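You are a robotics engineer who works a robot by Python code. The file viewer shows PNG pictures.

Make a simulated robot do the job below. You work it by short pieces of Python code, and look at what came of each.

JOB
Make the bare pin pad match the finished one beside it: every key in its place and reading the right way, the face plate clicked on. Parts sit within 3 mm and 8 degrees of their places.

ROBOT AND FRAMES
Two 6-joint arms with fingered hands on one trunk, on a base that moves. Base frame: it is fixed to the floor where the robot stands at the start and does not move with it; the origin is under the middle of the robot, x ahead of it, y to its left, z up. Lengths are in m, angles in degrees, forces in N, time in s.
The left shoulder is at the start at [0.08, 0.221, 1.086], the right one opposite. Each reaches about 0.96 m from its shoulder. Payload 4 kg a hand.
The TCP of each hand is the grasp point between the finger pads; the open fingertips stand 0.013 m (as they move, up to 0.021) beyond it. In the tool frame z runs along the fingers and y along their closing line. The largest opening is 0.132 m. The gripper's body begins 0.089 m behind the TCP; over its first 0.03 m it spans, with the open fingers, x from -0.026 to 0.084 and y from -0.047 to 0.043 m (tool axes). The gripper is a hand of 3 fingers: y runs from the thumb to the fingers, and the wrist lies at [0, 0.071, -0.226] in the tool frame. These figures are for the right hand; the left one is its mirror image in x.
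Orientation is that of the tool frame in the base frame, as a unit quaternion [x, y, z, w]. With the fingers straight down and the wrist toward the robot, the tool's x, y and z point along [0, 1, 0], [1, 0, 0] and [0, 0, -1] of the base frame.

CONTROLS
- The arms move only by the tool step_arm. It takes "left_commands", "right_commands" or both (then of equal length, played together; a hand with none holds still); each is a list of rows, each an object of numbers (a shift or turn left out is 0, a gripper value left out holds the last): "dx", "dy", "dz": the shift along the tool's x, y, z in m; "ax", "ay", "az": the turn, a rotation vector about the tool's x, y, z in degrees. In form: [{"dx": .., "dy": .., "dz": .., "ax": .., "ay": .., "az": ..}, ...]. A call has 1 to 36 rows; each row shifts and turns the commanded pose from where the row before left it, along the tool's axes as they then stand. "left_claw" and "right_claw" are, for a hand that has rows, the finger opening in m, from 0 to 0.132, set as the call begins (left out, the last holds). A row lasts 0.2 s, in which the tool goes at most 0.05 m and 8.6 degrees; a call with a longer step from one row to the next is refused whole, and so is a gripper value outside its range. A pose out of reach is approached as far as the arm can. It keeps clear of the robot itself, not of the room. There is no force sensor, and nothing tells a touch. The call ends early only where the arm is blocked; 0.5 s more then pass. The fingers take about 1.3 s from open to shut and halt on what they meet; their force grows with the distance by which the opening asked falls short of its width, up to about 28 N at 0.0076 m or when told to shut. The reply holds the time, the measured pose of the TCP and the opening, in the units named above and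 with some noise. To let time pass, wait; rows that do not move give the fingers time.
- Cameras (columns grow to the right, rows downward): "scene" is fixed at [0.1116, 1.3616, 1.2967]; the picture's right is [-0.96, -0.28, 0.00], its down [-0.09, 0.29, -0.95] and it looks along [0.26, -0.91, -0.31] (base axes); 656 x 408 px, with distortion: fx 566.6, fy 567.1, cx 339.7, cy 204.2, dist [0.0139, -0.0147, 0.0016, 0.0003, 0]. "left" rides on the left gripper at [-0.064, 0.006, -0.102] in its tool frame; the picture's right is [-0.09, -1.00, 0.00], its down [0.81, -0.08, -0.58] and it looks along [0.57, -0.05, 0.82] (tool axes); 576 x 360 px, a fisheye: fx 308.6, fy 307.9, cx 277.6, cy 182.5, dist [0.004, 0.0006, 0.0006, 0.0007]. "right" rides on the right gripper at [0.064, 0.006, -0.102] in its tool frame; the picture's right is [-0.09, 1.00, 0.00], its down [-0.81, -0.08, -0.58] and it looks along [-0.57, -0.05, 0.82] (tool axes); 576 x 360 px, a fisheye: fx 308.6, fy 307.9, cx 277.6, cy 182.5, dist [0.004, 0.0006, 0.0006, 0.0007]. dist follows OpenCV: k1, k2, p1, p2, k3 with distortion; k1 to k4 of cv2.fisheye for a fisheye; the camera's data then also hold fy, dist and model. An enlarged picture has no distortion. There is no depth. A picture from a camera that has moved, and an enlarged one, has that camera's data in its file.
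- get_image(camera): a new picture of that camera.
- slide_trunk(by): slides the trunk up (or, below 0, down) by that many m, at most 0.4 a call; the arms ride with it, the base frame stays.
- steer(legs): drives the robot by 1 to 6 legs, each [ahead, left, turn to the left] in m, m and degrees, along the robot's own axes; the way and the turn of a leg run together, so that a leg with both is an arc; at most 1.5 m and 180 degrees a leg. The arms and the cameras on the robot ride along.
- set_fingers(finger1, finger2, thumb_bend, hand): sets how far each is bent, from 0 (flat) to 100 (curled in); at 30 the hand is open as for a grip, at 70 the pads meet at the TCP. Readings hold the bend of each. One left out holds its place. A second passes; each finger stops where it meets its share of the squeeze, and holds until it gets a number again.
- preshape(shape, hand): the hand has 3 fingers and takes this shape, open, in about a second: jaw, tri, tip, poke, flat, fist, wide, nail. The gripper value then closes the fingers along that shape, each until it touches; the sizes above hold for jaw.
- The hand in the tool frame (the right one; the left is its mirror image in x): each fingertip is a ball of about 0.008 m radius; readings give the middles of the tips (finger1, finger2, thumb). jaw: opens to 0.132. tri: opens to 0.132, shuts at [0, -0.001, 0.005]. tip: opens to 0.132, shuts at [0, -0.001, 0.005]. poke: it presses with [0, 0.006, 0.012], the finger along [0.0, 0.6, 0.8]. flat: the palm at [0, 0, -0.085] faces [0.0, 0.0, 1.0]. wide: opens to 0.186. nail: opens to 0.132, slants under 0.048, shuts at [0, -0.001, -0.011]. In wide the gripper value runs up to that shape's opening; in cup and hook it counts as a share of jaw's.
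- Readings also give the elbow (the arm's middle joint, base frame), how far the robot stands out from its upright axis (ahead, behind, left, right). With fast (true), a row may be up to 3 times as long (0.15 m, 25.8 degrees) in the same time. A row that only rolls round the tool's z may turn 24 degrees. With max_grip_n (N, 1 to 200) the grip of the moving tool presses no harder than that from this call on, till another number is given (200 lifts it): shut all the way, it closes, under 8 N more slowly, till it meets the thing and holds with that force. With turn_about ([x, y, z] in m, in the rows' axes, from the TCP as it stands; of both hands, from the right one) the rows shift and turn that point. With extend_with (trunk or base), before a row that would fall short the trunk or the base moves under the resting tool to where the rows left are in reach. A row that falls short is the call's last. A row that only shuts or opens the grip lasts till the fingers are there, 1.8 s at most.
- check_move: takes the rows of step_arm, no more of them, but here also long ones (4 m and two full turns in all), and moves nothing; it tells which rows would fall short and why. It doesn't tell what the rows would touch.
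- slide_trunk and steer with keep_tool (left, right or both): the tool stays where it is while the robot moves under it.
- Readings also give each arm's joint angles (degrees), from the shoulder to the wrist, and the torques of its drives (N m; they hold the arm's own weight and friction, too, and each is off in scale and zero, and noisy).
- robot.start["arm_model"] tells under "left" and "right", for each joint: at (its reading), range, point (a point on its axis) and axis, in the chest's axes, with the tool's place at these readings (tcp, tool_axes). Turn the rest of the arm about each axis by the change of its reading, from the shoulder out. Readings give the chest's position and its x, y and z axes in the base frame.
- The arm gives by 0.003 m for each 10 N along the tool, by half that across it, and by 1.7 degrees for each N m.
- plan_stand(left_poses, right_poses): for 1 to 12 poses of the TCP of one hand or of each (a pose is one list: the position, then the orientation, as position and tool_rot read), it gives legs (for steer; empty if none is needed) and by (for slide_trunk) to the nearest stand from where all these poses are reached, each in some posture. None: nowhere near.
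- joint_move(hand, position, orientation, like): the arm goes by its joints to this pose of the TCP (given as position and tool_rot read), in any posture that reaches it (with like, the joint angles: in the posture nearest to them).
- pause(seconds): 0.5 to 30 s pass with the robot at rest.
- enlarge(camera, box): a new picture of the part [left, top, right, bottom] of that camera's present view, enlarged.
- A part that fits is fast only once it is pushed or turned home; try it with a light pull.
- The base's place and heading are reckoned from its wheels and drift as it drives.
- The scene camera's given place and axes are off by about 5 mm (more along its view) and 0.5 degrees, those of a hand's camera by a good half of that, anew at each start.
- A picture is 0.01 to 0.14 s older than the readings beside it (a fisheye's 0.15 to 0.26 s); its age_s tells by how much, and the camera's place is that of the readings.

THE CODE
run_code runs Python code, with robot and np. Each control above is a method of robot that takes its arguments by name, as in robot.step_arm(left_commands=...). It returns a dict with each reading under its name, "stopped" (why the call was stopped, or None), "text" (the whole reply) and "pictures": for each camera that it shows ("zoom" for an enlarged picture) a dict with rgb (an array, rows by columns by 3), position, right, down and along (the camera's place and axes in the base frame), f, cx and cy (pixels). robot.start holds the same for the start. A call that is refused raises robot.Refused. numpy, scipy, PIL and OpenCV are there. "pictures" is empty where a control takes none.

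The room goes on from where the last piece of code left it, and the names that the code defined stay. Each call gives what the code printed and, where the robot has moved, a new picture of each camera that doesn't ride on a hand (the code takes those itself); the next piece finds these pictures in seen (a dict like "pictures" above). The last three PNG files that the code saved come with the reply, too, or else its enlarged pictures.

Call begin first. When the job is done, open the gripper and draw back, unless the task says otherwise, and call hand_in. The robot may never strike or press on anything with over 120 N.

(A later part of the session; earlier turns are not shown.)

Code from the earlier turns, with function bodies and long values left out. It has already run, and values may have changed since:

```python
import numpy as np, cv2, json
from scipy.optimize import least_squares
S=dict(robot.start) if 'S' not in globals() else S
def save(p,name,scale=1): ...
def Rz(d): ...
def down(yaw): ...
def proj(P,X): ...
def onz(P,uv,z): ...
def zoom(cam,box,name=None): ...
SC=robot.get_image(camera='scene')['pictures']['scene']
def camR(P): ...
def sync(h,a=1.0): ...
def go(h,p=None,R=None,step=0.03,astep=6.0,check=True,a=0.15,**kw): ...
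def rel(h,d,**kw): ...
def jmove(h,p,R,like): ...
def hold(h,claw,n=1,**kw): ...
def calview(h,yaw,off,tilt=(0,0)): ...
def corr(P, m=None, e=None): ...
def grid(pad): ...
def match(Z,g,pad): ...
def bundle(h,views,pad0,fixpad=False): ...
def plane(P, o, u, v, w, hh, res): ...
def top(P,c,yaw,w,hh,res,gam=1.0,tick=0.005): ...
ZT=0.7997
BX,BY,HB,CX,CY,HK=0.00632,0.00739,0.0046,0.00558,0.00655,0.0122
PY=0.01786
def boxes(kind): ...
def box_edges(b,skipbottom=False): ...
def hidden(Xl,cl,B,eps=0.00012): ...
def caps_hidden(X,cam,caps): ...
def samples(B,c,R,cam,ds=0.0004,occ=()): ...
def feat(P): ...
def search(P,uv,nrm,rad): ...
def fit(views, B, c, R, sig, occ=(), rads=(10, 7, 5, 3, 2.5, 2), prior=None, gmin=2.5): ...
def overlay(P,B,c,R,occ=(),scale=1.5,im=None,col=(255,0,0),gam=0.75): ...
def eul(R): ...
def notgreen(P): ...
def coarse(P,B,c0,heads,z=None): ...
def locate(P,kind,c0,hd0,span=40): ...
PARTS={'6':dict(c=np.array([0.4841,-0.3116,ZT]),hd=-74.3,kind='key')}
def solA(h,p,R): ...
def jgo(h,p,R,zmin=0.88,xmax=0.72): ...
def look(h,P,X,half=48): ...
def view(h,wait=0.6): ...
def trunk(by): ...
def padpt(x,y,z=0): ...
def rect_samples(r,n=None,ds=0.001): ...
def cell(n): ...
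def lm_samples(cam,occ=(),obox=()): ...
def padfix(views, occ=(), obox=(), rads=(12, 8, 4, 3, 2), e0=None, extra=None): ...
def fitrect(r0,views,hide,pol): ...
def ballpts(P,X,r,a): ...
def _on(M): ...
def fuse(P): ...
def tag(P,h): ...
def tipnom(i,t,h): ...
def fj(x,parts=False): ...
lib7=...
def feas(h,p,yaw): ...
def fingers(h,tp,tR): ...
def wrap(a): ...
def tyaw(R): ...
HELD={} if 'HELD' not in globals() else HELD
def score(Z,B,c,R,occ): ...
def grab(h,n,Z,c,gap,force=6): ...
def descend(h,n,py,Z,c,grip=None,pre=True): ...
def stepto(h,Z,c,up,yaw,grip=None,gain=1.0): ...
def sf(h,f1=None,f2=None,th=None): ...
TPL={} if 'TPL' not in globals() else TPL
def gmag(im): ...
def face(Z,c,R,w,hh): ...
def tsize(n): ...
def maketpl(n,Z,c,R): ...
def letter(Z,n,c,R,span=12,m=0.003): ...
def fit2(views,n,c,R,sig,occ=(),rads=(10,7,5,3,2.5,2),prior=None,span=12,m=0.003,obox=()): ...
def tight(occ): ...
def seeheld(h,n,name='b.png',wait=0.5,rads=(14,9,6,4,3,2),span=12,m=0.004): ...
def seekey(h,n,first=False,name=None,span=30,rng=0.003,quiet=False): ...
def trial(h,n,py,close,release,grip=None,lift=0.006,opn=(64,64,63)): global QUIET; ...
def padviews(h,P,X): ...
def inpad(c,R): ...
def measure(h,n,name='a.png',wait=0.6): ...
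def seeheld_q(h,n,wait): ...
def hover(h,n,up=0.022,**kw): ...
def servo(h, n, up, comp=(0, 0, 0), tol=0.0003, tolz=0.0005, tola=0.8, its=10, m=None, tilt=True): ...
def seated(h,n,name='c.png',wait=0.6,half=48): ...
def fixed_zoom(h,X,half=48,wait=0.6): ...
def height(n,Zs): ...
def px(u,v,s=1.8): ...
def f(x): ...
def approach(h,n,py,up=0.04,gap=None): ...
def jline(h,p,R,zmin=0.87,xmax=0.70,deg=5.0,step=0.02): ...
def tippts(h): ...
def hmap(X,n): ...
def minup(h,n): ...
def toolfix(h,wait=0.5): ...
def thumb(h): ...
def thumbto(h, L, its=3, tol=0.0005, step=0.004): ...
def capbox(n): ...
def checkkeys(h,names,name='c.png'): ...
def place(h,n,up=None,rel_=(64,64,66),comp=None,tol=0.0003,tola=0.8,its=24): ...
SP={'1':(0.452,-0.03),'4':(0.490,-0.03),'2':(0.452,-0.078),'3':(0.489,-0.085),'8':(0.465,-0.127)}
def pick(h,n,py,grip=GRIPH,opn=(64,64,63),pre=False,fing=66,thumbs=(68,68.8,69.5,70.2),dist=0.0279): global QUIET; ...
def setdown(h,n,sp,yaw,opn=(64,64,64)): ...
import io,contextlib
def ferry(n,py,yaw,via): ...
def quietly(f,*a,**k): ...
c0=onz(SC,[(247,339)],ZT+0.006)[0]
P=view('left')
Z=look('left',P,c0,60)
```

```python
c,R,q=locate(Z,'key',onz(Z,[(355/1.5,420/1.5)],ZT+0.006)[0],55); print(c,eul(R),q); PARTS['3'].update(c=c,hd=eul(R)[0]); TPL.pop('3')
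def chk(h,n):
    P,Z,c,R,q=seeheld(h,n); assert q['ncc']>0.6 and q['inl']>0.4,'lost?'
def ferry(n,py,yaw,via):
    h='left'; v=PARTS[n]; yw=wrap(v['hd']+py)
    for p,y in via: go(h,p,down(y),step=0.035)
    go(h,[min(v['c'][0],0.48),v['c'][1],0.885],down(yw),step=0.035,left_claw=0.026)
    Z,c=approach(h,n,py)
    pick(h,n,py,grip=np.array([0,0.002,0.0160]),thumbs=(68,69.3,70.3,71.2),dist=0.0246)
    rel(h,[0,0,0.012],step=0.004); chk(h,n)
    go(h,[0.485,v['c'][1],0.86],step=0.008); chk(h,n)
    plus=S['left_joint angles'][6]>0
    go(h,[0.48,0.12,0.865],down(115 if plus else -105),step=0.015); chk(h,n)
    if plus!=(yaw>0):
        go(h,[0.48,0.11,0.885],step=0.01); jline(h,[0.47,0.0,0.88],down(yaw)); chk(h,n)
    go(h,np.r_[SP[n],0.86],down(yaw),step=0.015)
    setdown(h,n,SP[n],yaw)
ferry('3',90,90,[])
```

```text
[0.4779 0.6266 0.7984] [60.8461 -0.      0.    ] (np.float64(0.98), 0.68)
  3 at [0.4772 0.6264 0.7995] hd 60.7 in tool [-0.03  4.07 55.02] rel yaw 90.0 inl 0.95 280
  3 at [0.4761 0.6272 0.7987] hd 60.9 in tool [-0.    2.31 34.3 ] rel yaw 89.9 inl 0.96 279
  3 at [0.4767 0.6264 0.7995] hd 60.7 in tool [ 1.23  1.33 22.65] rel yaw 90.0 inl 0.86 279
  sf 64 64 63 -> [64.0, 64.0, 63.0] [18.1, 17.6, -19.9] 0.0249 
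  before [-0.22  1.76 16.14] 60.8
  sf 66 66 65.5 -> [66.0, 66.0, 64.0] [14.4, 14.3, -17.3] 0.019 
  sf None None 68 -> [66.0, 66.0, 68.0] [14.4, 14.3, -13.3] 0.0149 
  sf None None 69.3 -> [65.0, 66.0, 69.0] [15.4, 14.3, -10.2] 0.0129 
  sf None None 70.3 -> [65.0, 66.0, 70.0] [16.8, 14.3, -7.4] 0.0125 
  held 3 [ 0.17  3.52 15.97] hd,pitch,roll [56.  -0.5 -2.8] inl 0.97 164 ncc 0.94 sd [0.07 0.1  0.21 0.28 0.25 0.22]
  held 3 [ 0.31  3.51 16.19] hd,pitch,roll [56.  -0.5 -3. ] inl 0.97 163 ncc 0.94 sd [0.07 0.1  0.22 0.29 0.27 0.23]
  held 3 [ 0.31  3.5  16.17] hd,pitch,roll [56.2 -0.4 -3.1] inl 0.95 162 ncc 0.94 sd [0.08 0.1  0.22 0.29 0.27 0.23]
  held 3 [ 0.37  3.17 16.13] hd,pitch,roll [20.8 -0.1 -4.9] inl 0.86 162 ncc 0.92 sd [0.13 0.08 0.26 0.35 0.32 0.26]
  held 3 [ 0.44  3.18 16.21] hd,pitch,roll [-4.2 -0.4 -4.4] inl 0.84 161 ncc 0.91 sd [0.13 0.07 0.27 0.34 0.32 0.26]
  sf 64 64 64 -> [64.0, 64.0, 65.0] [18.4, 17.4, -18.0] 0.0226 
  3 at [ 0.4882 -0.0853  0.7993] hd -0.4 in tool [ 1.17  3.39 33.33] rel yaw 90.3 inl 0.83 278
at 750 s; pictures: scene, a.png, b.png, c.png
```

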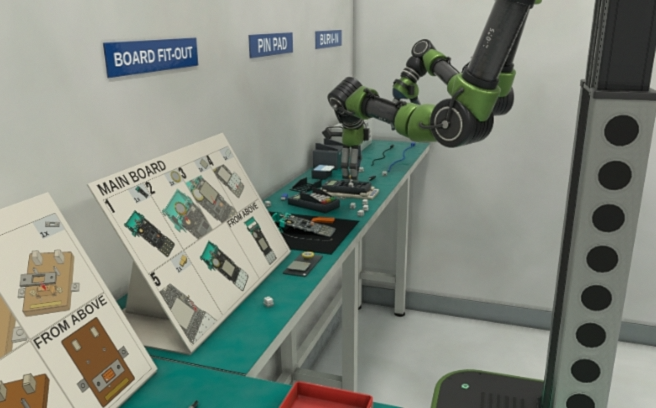

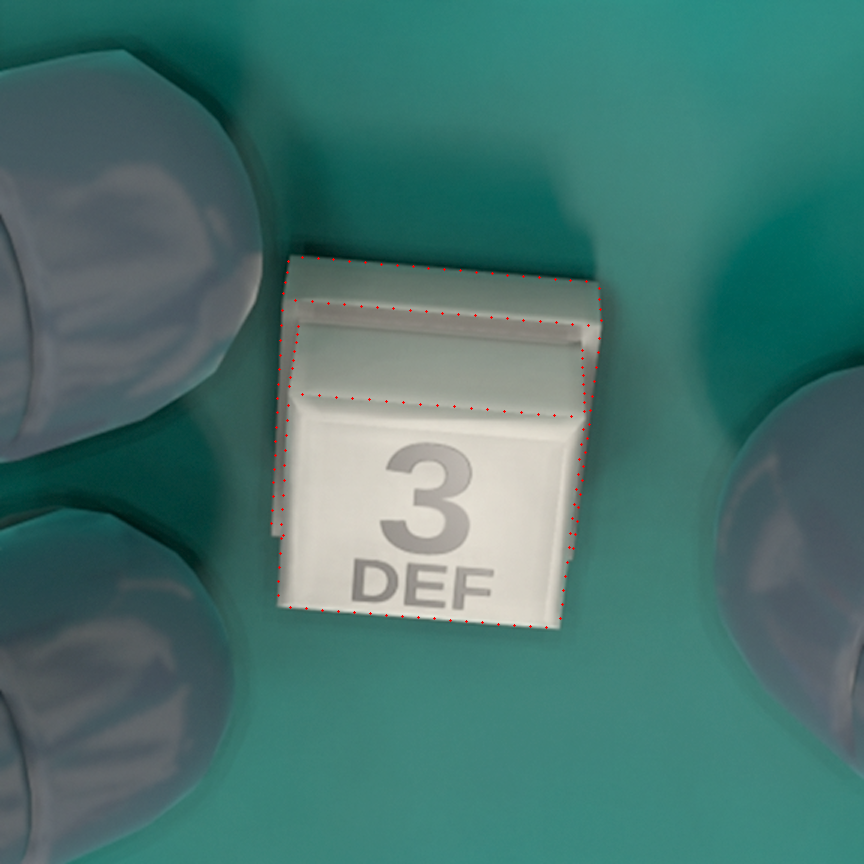

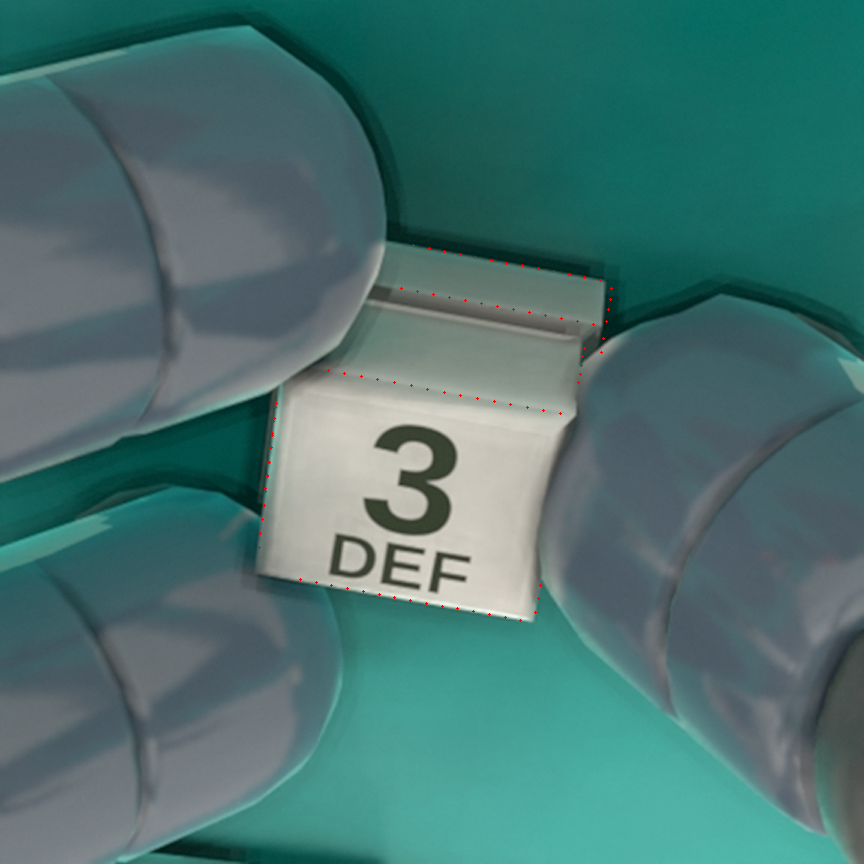

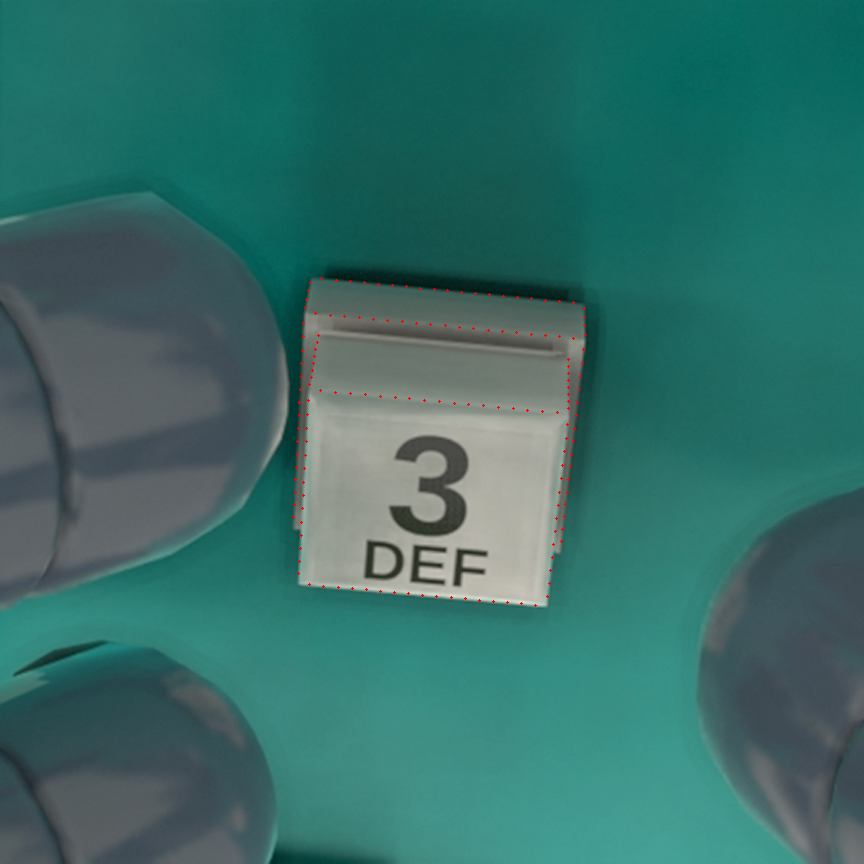

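```python
quietly(ferry,'4',-90,-108,[([0.45,0.15,0.90],120)])
go('left',[0.42,0.15,0.95],down(-100),step=0.035); go('left',[0.36,0.42,0.98],down(-100),step=0.035)
zoom('scene',[320,165,400,225],'b.png'); print({n:(PARTS[n]['c'][:2].round(4).tolist(),round(PARTS[n]['hd'],1)) for n in '12348'})
```

```text
4 at [0.4944 0.4972 0.7984] hd -129.9 in tool [-1.56  3.77 54.99] rel yaw -90.3 inl 0.94 280
  4 at [0.4936 0.4977 0.7987] hd -129.8 in tool [-1.29  1.78 33.88] rel yaw -90.4 inl 0.95 279
  4 at [0.494  0.497  0.7986] hd -130.0 in tool [-1.03  1.61 22.84] rel yaw -89.8 inl 0.94 279
  before [ 0.05  2.53 15.62] -129.8
  held 4 [ 0.73  6.65 14.57] hd,pitch,roll [-135.5   -0.6    4.1] inl 0.91 160 ncc 0.97 sd [0.09 0.09 0.23 0.27 0.26 0.23]
  held 4 [ 0.74  6.67 14.56] hd,pitch,roll [-135.5   -0.8    4. ] inl 0.92 160 ncc 0.98 sd [0.09 0.09 0.22 0.27 0.25 0.23]
  held 4 [ 0.73  6.7  14.56] hd,pitch,roll [-135.4   -0.8    4. ] inl 0.94 159 ncc 0.98 sd [0.09 0.09 0.22 0.26 0.25 0.23]
  held 4 [ 0.63  6.7  14.39] hd,pitch,roll [-160.4   -1.     4.3] inl 0.75 161 ncc 0.97 sd [0.11 0.06 0.23 0.25 0.29 0.23]
jline 50 [ -38.   13.    0.   85.  -40. -109.  -80.] lo [ 0.47   -0.0093  0.8754] hi [0.583  0.1289 0.8984]
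  held 4 [ 0.71  7.17 14.62] hd,pitch,roll [-23.4   0.    4.3] inl 0.71 190 ncc 0.97 sd [0.12 0.08 0.26 0.29 0.32 0.25]
  held 4 [ 0.74  7.2  14.65] hd,pitch,roll [-23.3  -0.1   4.2] inl 0.72 189 ncc 0.97 sd [0.12 0.09 0.27 0.29 0.32 0.26]
  4 at [ 0.4913 -0.0278  0.7987] hd -31.5 in tool [ 1.79  4.27 30.62] rel yaw -76.5 inl 0.81 205
path fails at 0.75 [ -28.    2.    0.  108.  -43. -115.  -91.]
Traceback (most recent call last):
  File "code77", line 3, in <module>
    go('left',[0.42,0.15,0.95],down(-100),step=0.035); go('left',[0.36,0.42,0.98],down(-100),step=0.035)
    ~~^^^^^^^^^^^^^^^^^^^^^^^^^^^^^^^^^^^^^^^^^^^^^^^
RuntimeError: unreachable
at 802 s; pictures: scene, a.png, b.png, c.png
```

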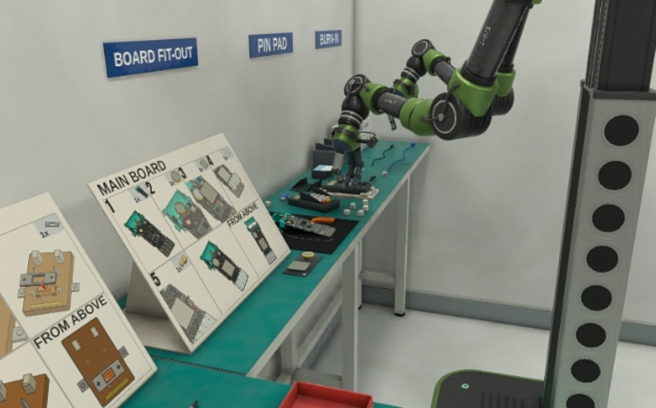

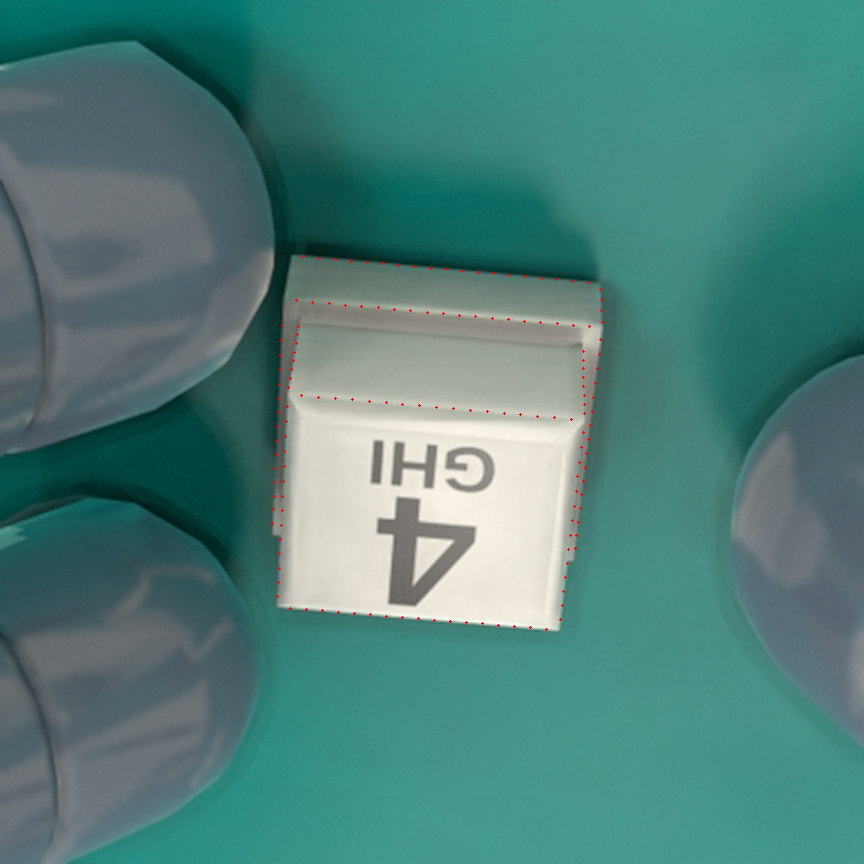

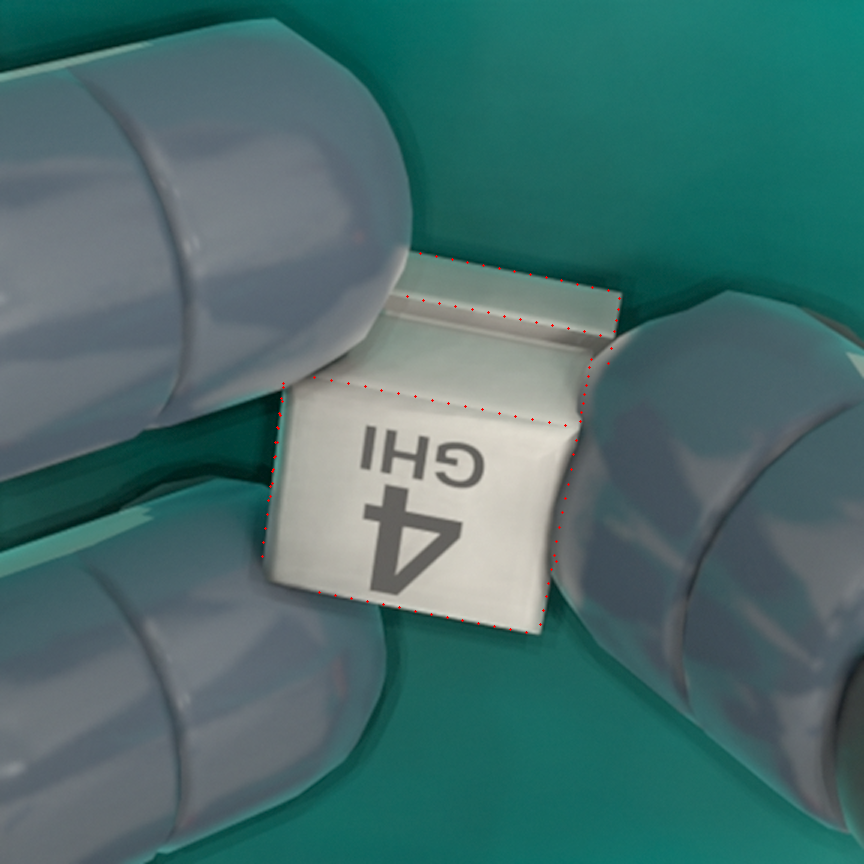

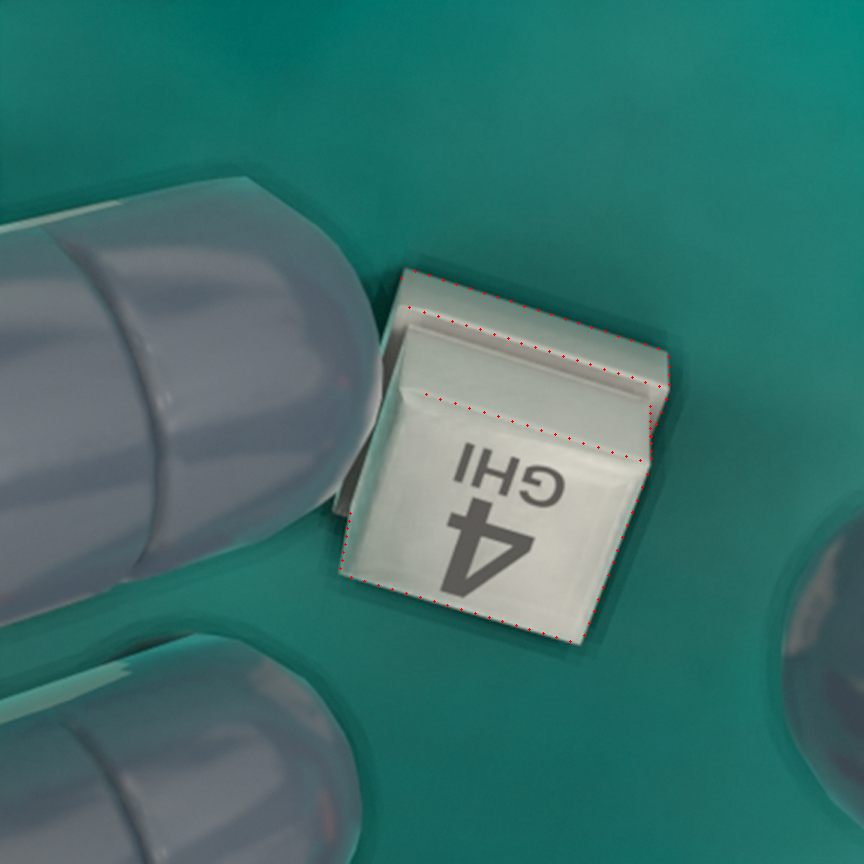

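```python
go('left',[0.45,0.15,0.91],down(-115),step=0.035); go('left',[0.40,0.42,0.95],down(-110),step=0.035)
trunk(1.51-S['chest position'][2])
print({n:(PARTS[n]['c'][:2].round(4).tolist(),round(PARTS[n]['hd'],1)) for n in '12348'})
go('right',[0.47,-0.38,0.95],down(-125))
jgo('right',[0.49,-0.37,0.94],down(120),zmin=0.88,xmax=0.66)
go('right',[0.565,-0.365,0.90],down(149),right_claw=0.062,max_grip_n=10)
Z,c=approach('right','C',-90); print(S['right_joint angles'])
```

```text
{'1': ([0.4533, -0.0322], np.float64(-19.0)), '2': ([0.4503, -0.0775], np.float64(-2.7)), '3': ([0.4882, -0.0853], np.float64(-0.4)), '4': ([0.4913, -0.0278], np.float64(-31.5)), '8': ([0.463, -0.1263], np.float64(-2.5))}
jgo [  13.    0.    0.  101.  -29.  -74. -132.] lo [ 0.4412 -0.4738  0.9215] hi [ 0.6347 -0.2853  1.0232]
  C at [ 0.5699 -0.3653  0.8   ] hd -119.8 in tool [ 1.95  0.79 55.2 ] rel yaw -90.5 inl 0.72 661
  C at [ 0.5703 -0.3658  0.7999] hd -119.8 in tool [ 0.06  0.14 34.26] rel yaw -90.0 inl 0.8 661
  C at [ 0.5699 -0.3651  0.8003] hd -119.9 in tool [-1.45  3.05 21.12] rel yaw -90.0 inl 0.82 660
[14.6, 12.0, 0.0, 67.2, -15.1, -41.3, -156.8]
at 821 s; pictures: scene, a.png
```

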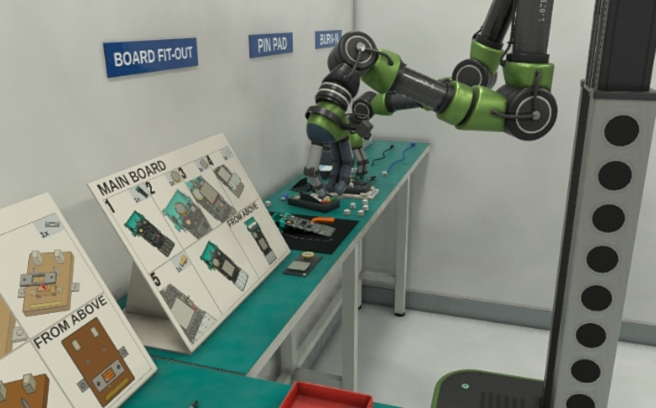

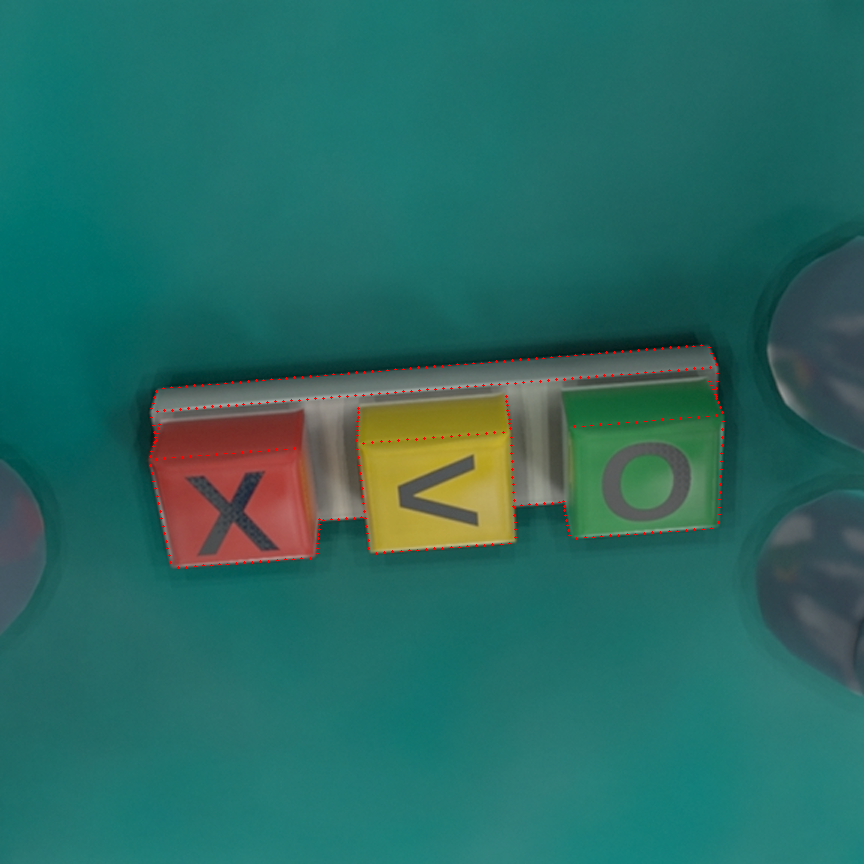

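```python
SV=[Z]; cS=c.copy()
rel('right',[0,0,0.035],step=0.01)
for yaw,off in ((149,(0,0,0.05)),(120,(0,0,0.055)),(95,(0,0,0.055))):
    R=down(yaw); go('right',cS-R@np.array(off),R,right_claw=0.09); P=view('right'); SV.append(look('right',P,cS+[0,0,0.007],76))
def Bs(d): bx,by,hb,cx,cy,hk=d; return [(-bx,bx,-by-PY,by+PY,0,hb)]+[(-cx,cx,-cy+k*PY,cy+k*PY,hb+0.0005,hk) for k in (-1,0,1)]
def fitdims(views,Bf,d0,c0,hd0,occs):
    x=np.r_[d0,hd0,np.tile(c0,len(views))]
    for rad in (10,6,4,3,2,2):
        D=[]; B=Bf(x[:6]); R=Rz(x[6])
        for k,P in enumerate(views):
            cc=x[7+3*k:10+3*k]; XS,TS,WS=samples(B,cc,R,np.array(P['position']),occ=occs[k])
            lo=np.array([b[0::2] for b in B]); hi=np.array([b[1::2] for b in B])
            ins=((XS[:,None]>=lo-1e-7)&(XS[:,None]<=hi+1e-7)).all(2); bi=ins.argmax(1); U=(XS-lo[bi])/(hi[bi]-lo[bi])
            uv=proj(P,cc+XS@R.T); t=proj(P,cc+(XS+TS*1e-4)@R.T)-uv; t/=np.linalg.norm(t,axis=1)[:,None]+1e-12; n=np.c_[-t[:,1],t[:,0]]
            d,g=search(P,uv,n,rad); D.append((P,bi,U,uv+n*d[:,None],n,WS*np.clip((g-2.5)/6,0,1)))
        def f(x):
            B=Bf(x[:6]); R=Rz(x[6]); lo=np.array([b[0::2] for b in B]); hi=np.array([b[1::2] for b in B]); r=[]
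            for k,(P,bi,U,tg,n,w) in enumerate(D): r.append(w*((proj(P,x[7+3*k:10+3*k]+(lo[bi]+U*(hi[bi]-lo[bi]))@R.T)-tg)*n).sum(1))
            C=x[7:].reshape(-1,3); return np.r_[np.concatenate(r),((C-C.mean(0))/0.0005).ravel()]
        s=least_squares(f,x,loss='cauchy',f_scale=max(0.6,rad/4),x_scale=np.r_[[1e-3]*6,1,[1e-3]*(len(x)-7)]); x=s.x
    print('dims',x[:6]*1e3,'hd',x[6]); print(x[7:].reshape(-1,3)); return x
xS=fitdims(SV,Bs,np.array([BX,BY,HB,CX,CY,HK]),cS,PARTS['C']['hd'],[fingers('right',P['tp'],P['tR']) if k else [] for k,P in enumerate(SV)])
save(np.hstack([overlay(SV[k],Bs(xS[:6]),xS[7+3*k:10+3*k],Rz(xS[6]))[130:730,130:730] for k in (1,3)]),'a.png')
```

```text
dims [ 6.3573  7.3452  4.7454  5.3886  6.5189 12.5902] hd -119.91528030422343
[[ 0.5698 -0.3653  0.8007]
 [ 0.5695 -0.3666  0.8012]
 [ 0.5695 -0.3659  0.8013]
 [ 0.5697 -0.3669  0.8009]]
at 827 s; pictures: scene, a.png
```

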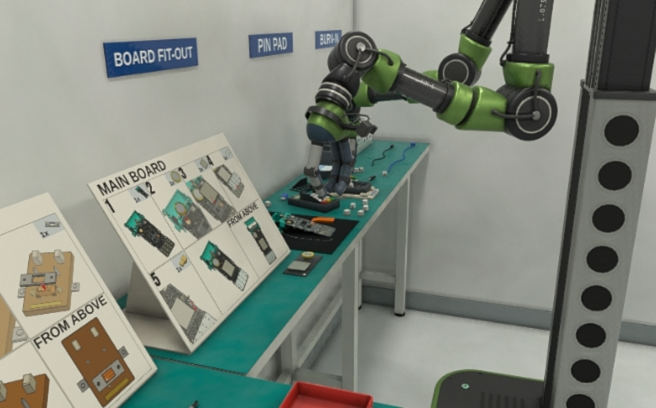

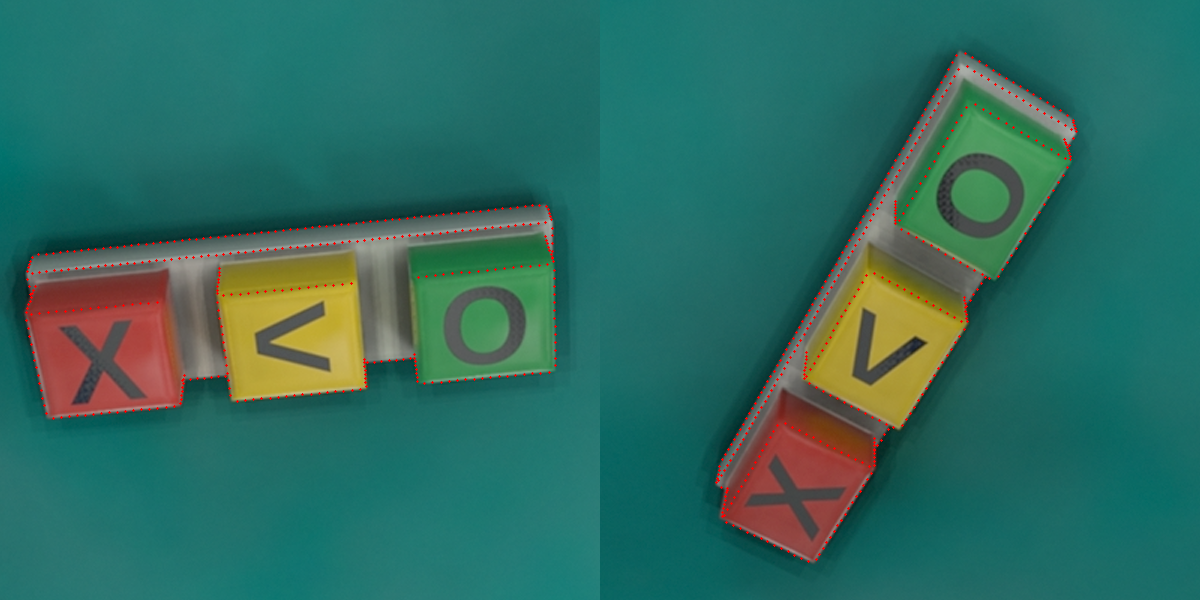

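```python
c8=PARTS['8']['c']+[0,0,0.007]; K8=[]
def v8(yaw,off):
    R=down(yaw); go('right',c8-R@np.array(off),R,right_claw=0.10); Z,qp=fixed_zoom('right',c8); K8.append(Z); print(yaw,qp,Z['position']-c8)
go('right',[0.50,-0.25,0.90],down(100))
v8(100,(0,0.03,0.07)); v8(150,(0,0,0.07))
go('right',[0.48,-0.2,0.93],down(110)); jgo('right',[0.48,-0.18,0.92],down(-110),zmin=0.865,xmax=0.68)
v8(-90,(0,-0.03,0.07)); v8(-135,(0.0,-0.01,0.07))
def Bk(d): bx,by,hb,cx,cy,hk=d; return [(-bx,bx,-by,by,0,hb),(-cx,cx,-cy,cy,hb+0.0005,hk)]
for Z in K8:
    c,R,q=fit([Z],boxes('key'),PARTS['8']['c'],Rz(PARTS['8']['hd']),np.array([.01,.01,.01,1e-3,1e-3,10]),rads=(20,12,8,4,3,2)); print(c,eul(R)[0],q['inl'])
```

```text
100 {'inl': 0.83, 'n': 816, 'sd': array([0.08, 0.14, 0.2 ])} [-0.0574 -0.0338  0.1749]
150 {'inl': 0.77, 'n': 814, 'sd': array([0.11, 0.13, 0.25])} [-0.0374 -0.053   0.1722]
jgo [  4.  -1.   0.  99.  38. -86. 108.] lo [ 0.4564 -0.2808  0.8885] hi [ 0.6396 -0.0944  0.9944]
-90 {'inl': 0.69, 'n': 489, 'sd': array([0.14, 0.14, 0.24])} [ 0.0625 -0.0335  0.1717]
-135 {'inl': 0.7, 'n': 138, 'sd': array([0.35, 0.16, 1.3 ])} [ 0.0347 -0.0573  0.1708]
[ 0.4647 -0.1259  0.7993] -2.454363457826759 0.66
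[ 0.4645 -0.1256  0.7989] -2.4852716491315245 0.65
[ 0.4631 -0.1261  0.7984] -2.4638997349572906 0.79
[ 0.4633 -0.126   0.7982] -2.370645058452829 0.75
at 846 s; pictures: scene, 1732_zoom.png, 1733_zoom.png, 1734_zoom.png
```

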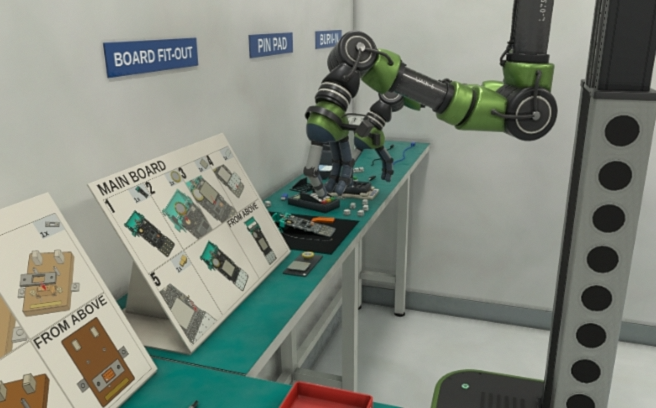

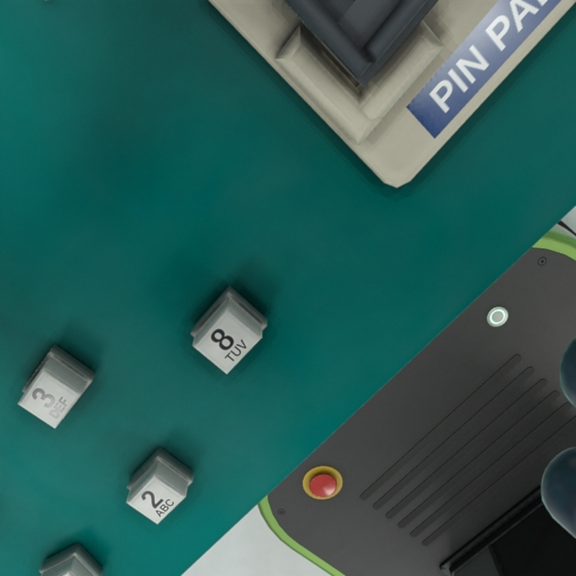

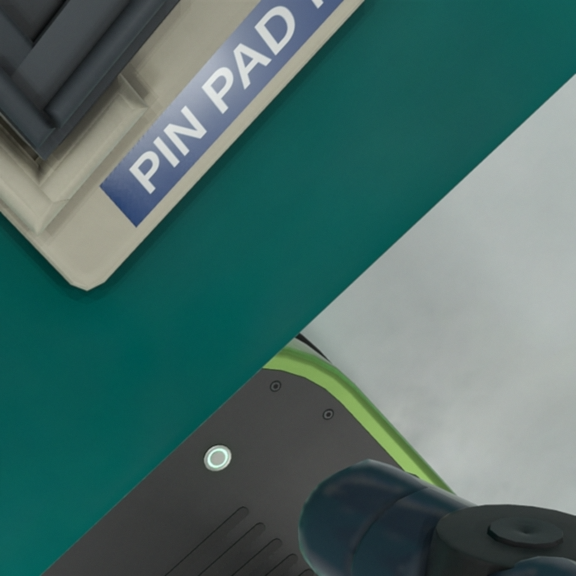

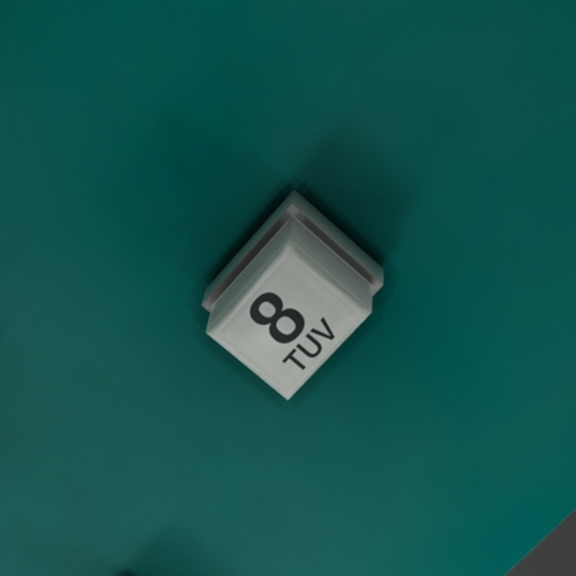

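```python
import inspect
def fitdims2(views,Bf,d0,c0,hd0,sig):
    x=np.r_[d0,hd0,np.tile(c0,len(views))]
    for rad in (10,6,4,3,2,2):
        D=[]; B=Bf(x[:6]); R=Rz(x[6])
        for k,P in enumerate(views):
            cc=x[7+3*k:10+3*k]; XS,TS,WS=samples(B,cc,R,np.array(P['position']))
            lo=np.array([b[0::2] for b in B]); hi=np.array([b[1::2] for b in B])
            ins=((XS[:,None]>=lo-1e-7)&(XS[:,None]<=hi+1e-7)).all(2); bi=ins.argmax(1); U=(XS-lo[bi])/(hi[bi]-lo[bi])
            uv=proj(P,cc+XS@R.T); t=proj(P,cc+(XS+TS*1e-4)@R.T)-uv; t/=np.linalg.norm(t,axis=1)[:,None]+1e-12; n=np.c_[-t[:,1],t[:,0]]
            d,g=search(P,uv,n,rad); D.append((P,bi,U,uv+n*d[:,None],n,WS*np.clip((g-2.5)/6,0,1)))
        def f(x):
            B=Bf(x[:6]); R=Rz(x[6]); lo=np.array([b[0::2] for b in B]); hi=np.array([b[1::2] for b in B]); r=[]
            for k,(P,bi,U,tg,n,w) in enumerate(D):
                q=w*((proj(P,x[7+3*k:10+3*k]+(lo[bi]+U*(hi[bi]-lo[bi]))@R.T)-tg)*n).sum(1); s_=max(0.6,rad/4); r.append(np.sign(q)*s_*np.sqrt(np.log1p((q/s_)**2)))
            C=x[7:].reshape(-1,3); return np.r_[np.concatenate(r),((C-C.mean(0))/np.array(sig)[:,None]).ravel()]
        s=least_squares(f,x,x_scale=np.r_[[1e-3]*6,1,[1e-3]*(len(x)-7)]); x=s.x
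    print('dims',x[:6]*1e3,'hd',x[6]); print(x[7:].reshape(-1,3)); return x
x8=fitdims2(K8,Bk,np.array([BX,BY,HB,CX,CY,HK])*0.987,np.array([0.4639,-0.1262,0.801]),-2.45,[0.0001,0.0001,0.0001,0.0003])
```

```text
dims [ 6.3173  7.2953  4.7593  5.5152  6.5224 12.1757] hd -2.439931366464739
[[ 0.464  -0.1263  0.8013]
 [ 0.464  -0.1263  0.8013]
 [ 0.464  -0.1266  0.8011]
 [ 0.4638 -0.1269  0.8009]]
at 846 s; pictures: none, as the robot has not moved
```

```python
lib7=lib7.replace("ZT=0.7984","ZT=0.8012").replace("0.00637,0.00744,0.00465,0.00562,0.0066,0.0123","0.00631,0.00730,0.00475,0.00551,0.00652,0.0122")
open('lib7.py','w').write(lib7); exec(lib7)
for v in PARTS.values(): v['c'][2]=ZT
PARTS['8']['c'][:2]=[0.464,-0.1264]; PARTS['C']['c'][:2]=[0.5696,-0.366]
TPLOLD=dict(TPL); TPL.clear()
GRIP=np.array([0,0.0018,0.0160]); GRIPH=np.array([0,0.0020,0.0168])
go('right',[0.464,-0.126,0.87],down(-92),right_claw=0.026,max_grip_n=6)
Z,c=approach('right','8',-90); maketpl('8',Z,c,Rz(PARTS['8']['hd']))
for k in range(4):
    quietly(trial,'right','8',-90,[(66,66,65.5),(None,None,68.5)],[(64,64,66)],grip=GRIPH,lift=0.005); print('   tips',np.array(S['right_fingertips'])[:,1])
```

```text
8 at [ 0.4632 -0.1267  0.801 ] hd -2.5 in tool [-0.27  1.29 56.85] rel yaw -89.9 inl 0.81 273
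  8 at [ 0.4638 -0.1261  0.8017] hd -2.4 in tool [ 0.78  0.45 33.56] rel yaw -90.3 inl 0.89 273
  8 at [ 0.4646 -0.1268  0.8007] hd -2.5 in tool [-1.53  2.33 22.61] rel yaw -89.8 inl 0.85 273
  before [ 0.3   1.85 16.99] -2.5
  held 8 [ 1.2   3.43 20.84] hd,pitch,roll [-1.8  0.6 -0.5] inl 0.68 202 ncc 0.95 sd [0.14 0.06 0.3  0.26 0.32 0.25]
KICK [-0.63 -0.17  1.11] -0.3
   tips [ 0.0181  0.0181 -0.0161]
  before [-0.29  2.35 16.59] -2.2
  held 8 [-0.62  2.39 17.  ] hd,pitch,roll [-2.9  1.4  2.3] inl 0.78 199 ncc 0.98 sd [0.13 0.07 0.25 0.33 0.31 0.27]
KICK [-0.42 -0.18  5.27] -0.7
   tips [ 0.0188  0.0177 -0.0148]
  before [-0.07  2.47 16.7 ] -3.6
  held 8 [ 0.52  2.57 20.6 ] hd,pitch,roll [-3.8  0.5 -0.2] inl 0.76 218 ncc 0.96 sd [0.13 0.05 0.28 0.25 0.31 0.25]
KICK [-0.17  0.07  1.05] 0.1
   tips [ 0.0183  0.0186 -0.0167]
  before [-0.14  2.   16.44] -3.6
  held 8 [ 0.75  2.02 21.1 ] hd,pitch,roll [-3.4  1.6 -1.1] inl 0.33 221 ncc 0.92 sd [0.2  0.08 0.44 0.31 0.35 0.29]
KICK [-0.98 -0.3   2.25] -0.4
   tips [ 0.0185  0.0177 -0.016 ]
at 885 s; pictures: scene, a.png, b.png, c.png
```

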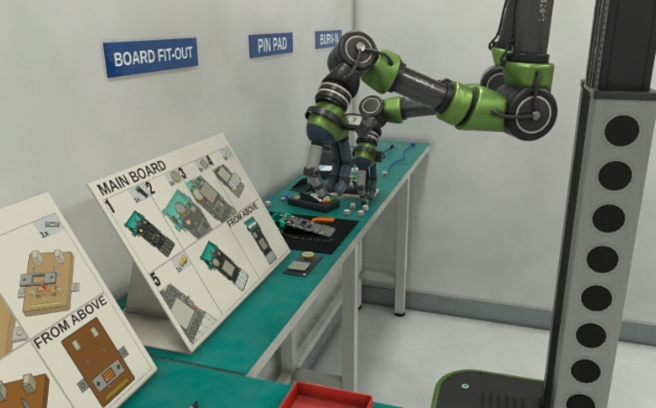

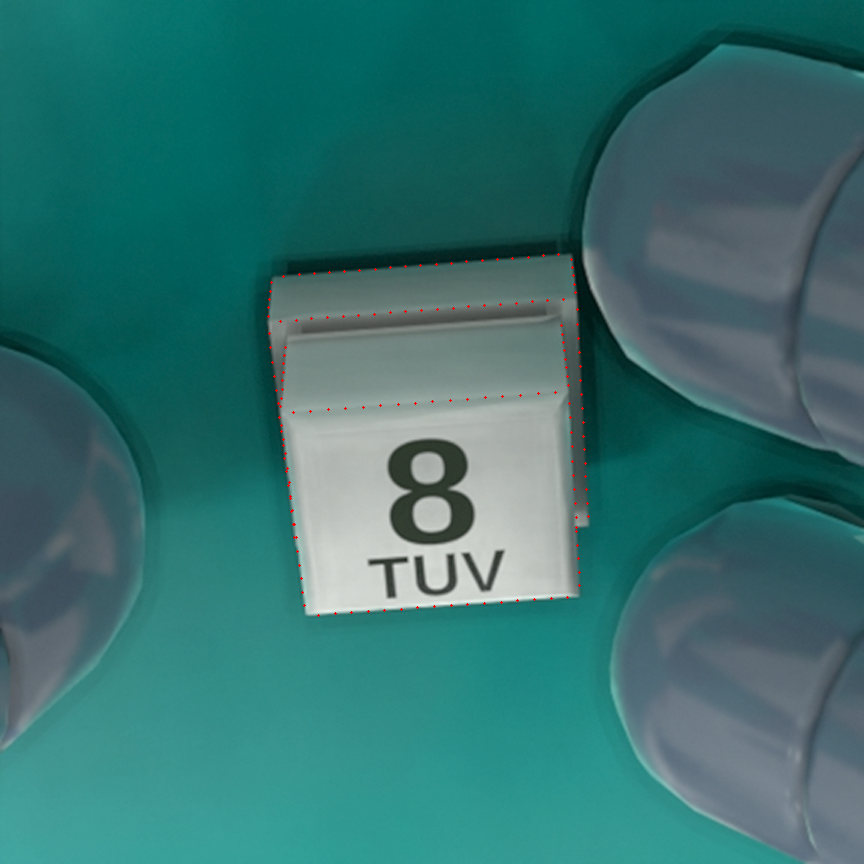

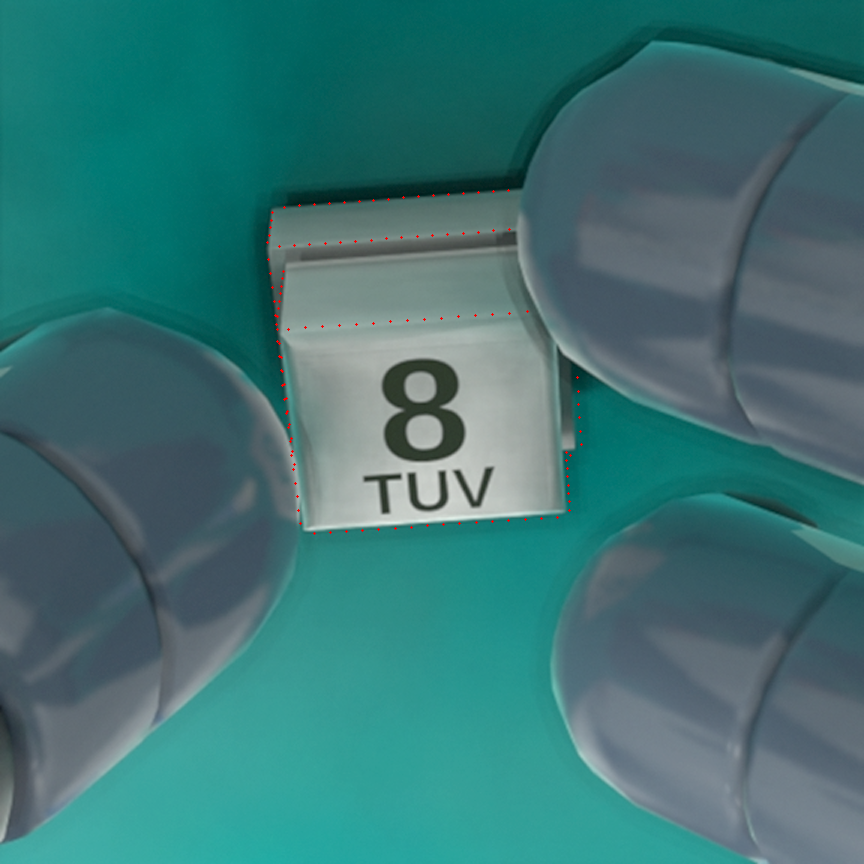

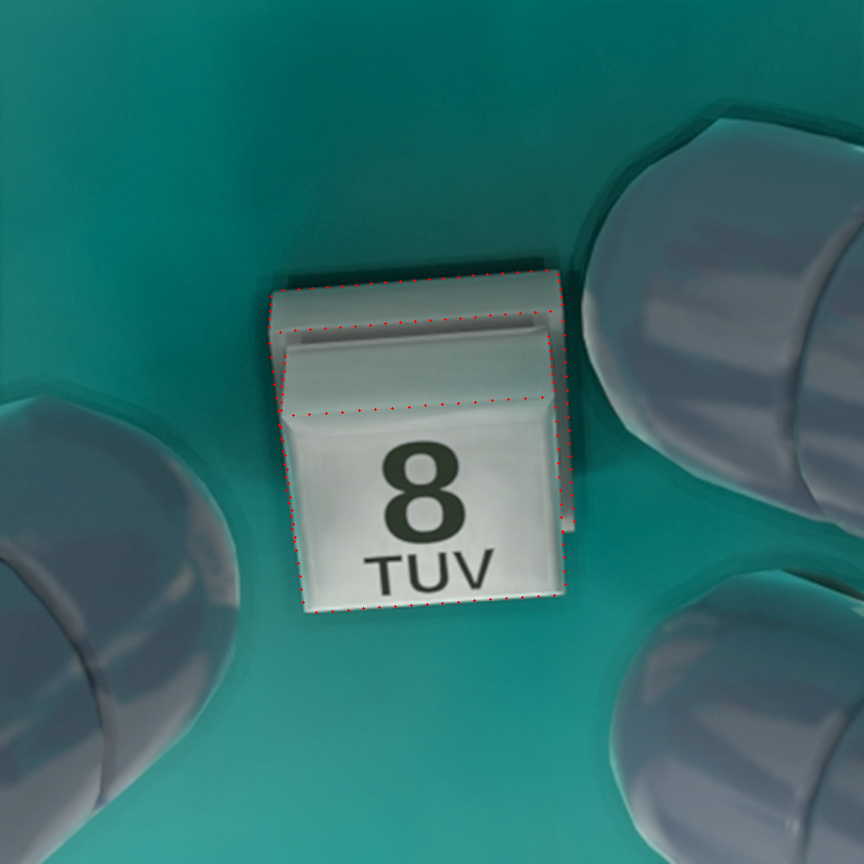

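```python
def trial(h,n,py,close,release,grip=None,lift=0.005,opn=(64,64,63)):
    with contextlib.redirect_stdout(io.StringIO()):
        sf(h,*opn); Z,c,loc,q=seekey(h,n,True)
        Z,c=descend(h,n,py,Z,c,grip,pre=False); maketpl(n,Z,c,Rz(PARTS[n]['hd']))
        HELD[h]=(Z['tR'].T@(c-Z['tp']),Z['tR'].T@Rz(PARTS[n]['hd'])); l0=HELD[h][0]; h0=PARTS[n]['hd']
        for b in close: sf(h,*b)
        tips=np.array(S[h+'_fingertips'])[:,1]*1e3
        rel(h,[0,0,lift],step=0.002)
        P,Zh,c1,R1,q1=seeheld(h,n,'b.png'); l1=HELD[h][0]
        PARTS[n].update(c=np.r_[c1[:2],ZT],hd=eul(R1)[0])
        for b in release: sf(h,*b)
        Z,c,loc,q=seekey(h,n,True,'c.png',quiet=True)
    print('before',np.round(l0*1e3,1),'tips',tips.round(1),'held',np.round(l1*1e3,1),np.round(eul(R1)-[h0,0,0],1),q1['inl'],'KICK',np.round((loc-l1)*1e3,2),round(PARTS[n]['hd']-eul(R1)[0],1))
GRIPH=np.array([0,0.0018,0.0164])
for k in range(5): trial('right','8',-90,[(67,67,66.5),(None,None,68.7)],[(64.5,64.5,66)],grip=GRIPH)
```

```text
before [-0.2  1.7 16.3] tips [ 13.   12.2 -12.7] held [ 0.6  1.4 15.6] [ 0.3 -5.  -1.2] 0.8 KICK [-0.35  0.86  5.7 ] 1.0
before [-0.3  1.8 16.8] tips [ 13.3  13.4 -11.3] held [ 0.2  2.6 16.8] [-9.6 -1.9  2.1] 0.38 KICK [-0.98 -0.54  5.05] 2.9
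before [-0.1  2.1 16.6] tips [ 12.9  13.6 -11.5] held [ 0.6  1.5 17.2] [-2.1 -3.   0.9] 0.8 KICK [-0.03 -0.16  3.69] 0.7
before [ 0.2  1.6 16.2] tips [ 12.8  13.1 -12.8] held [-0.4  0.7 15.8] [6.3 1.5 4. ] 0.79 KICK [ 2.48 -0.95  6.59] -4.4
before [-0.3  2.  16.1] tips [ 13.1  13.3 -12. ] held [ 0.1  2.8 16.1] [-2.5 -0.8  0.7] 0.84 KICK [-0.04  0.13  4.62] 0.6
at 933 s; pictures: scene, a.png, b.png, c.png
```

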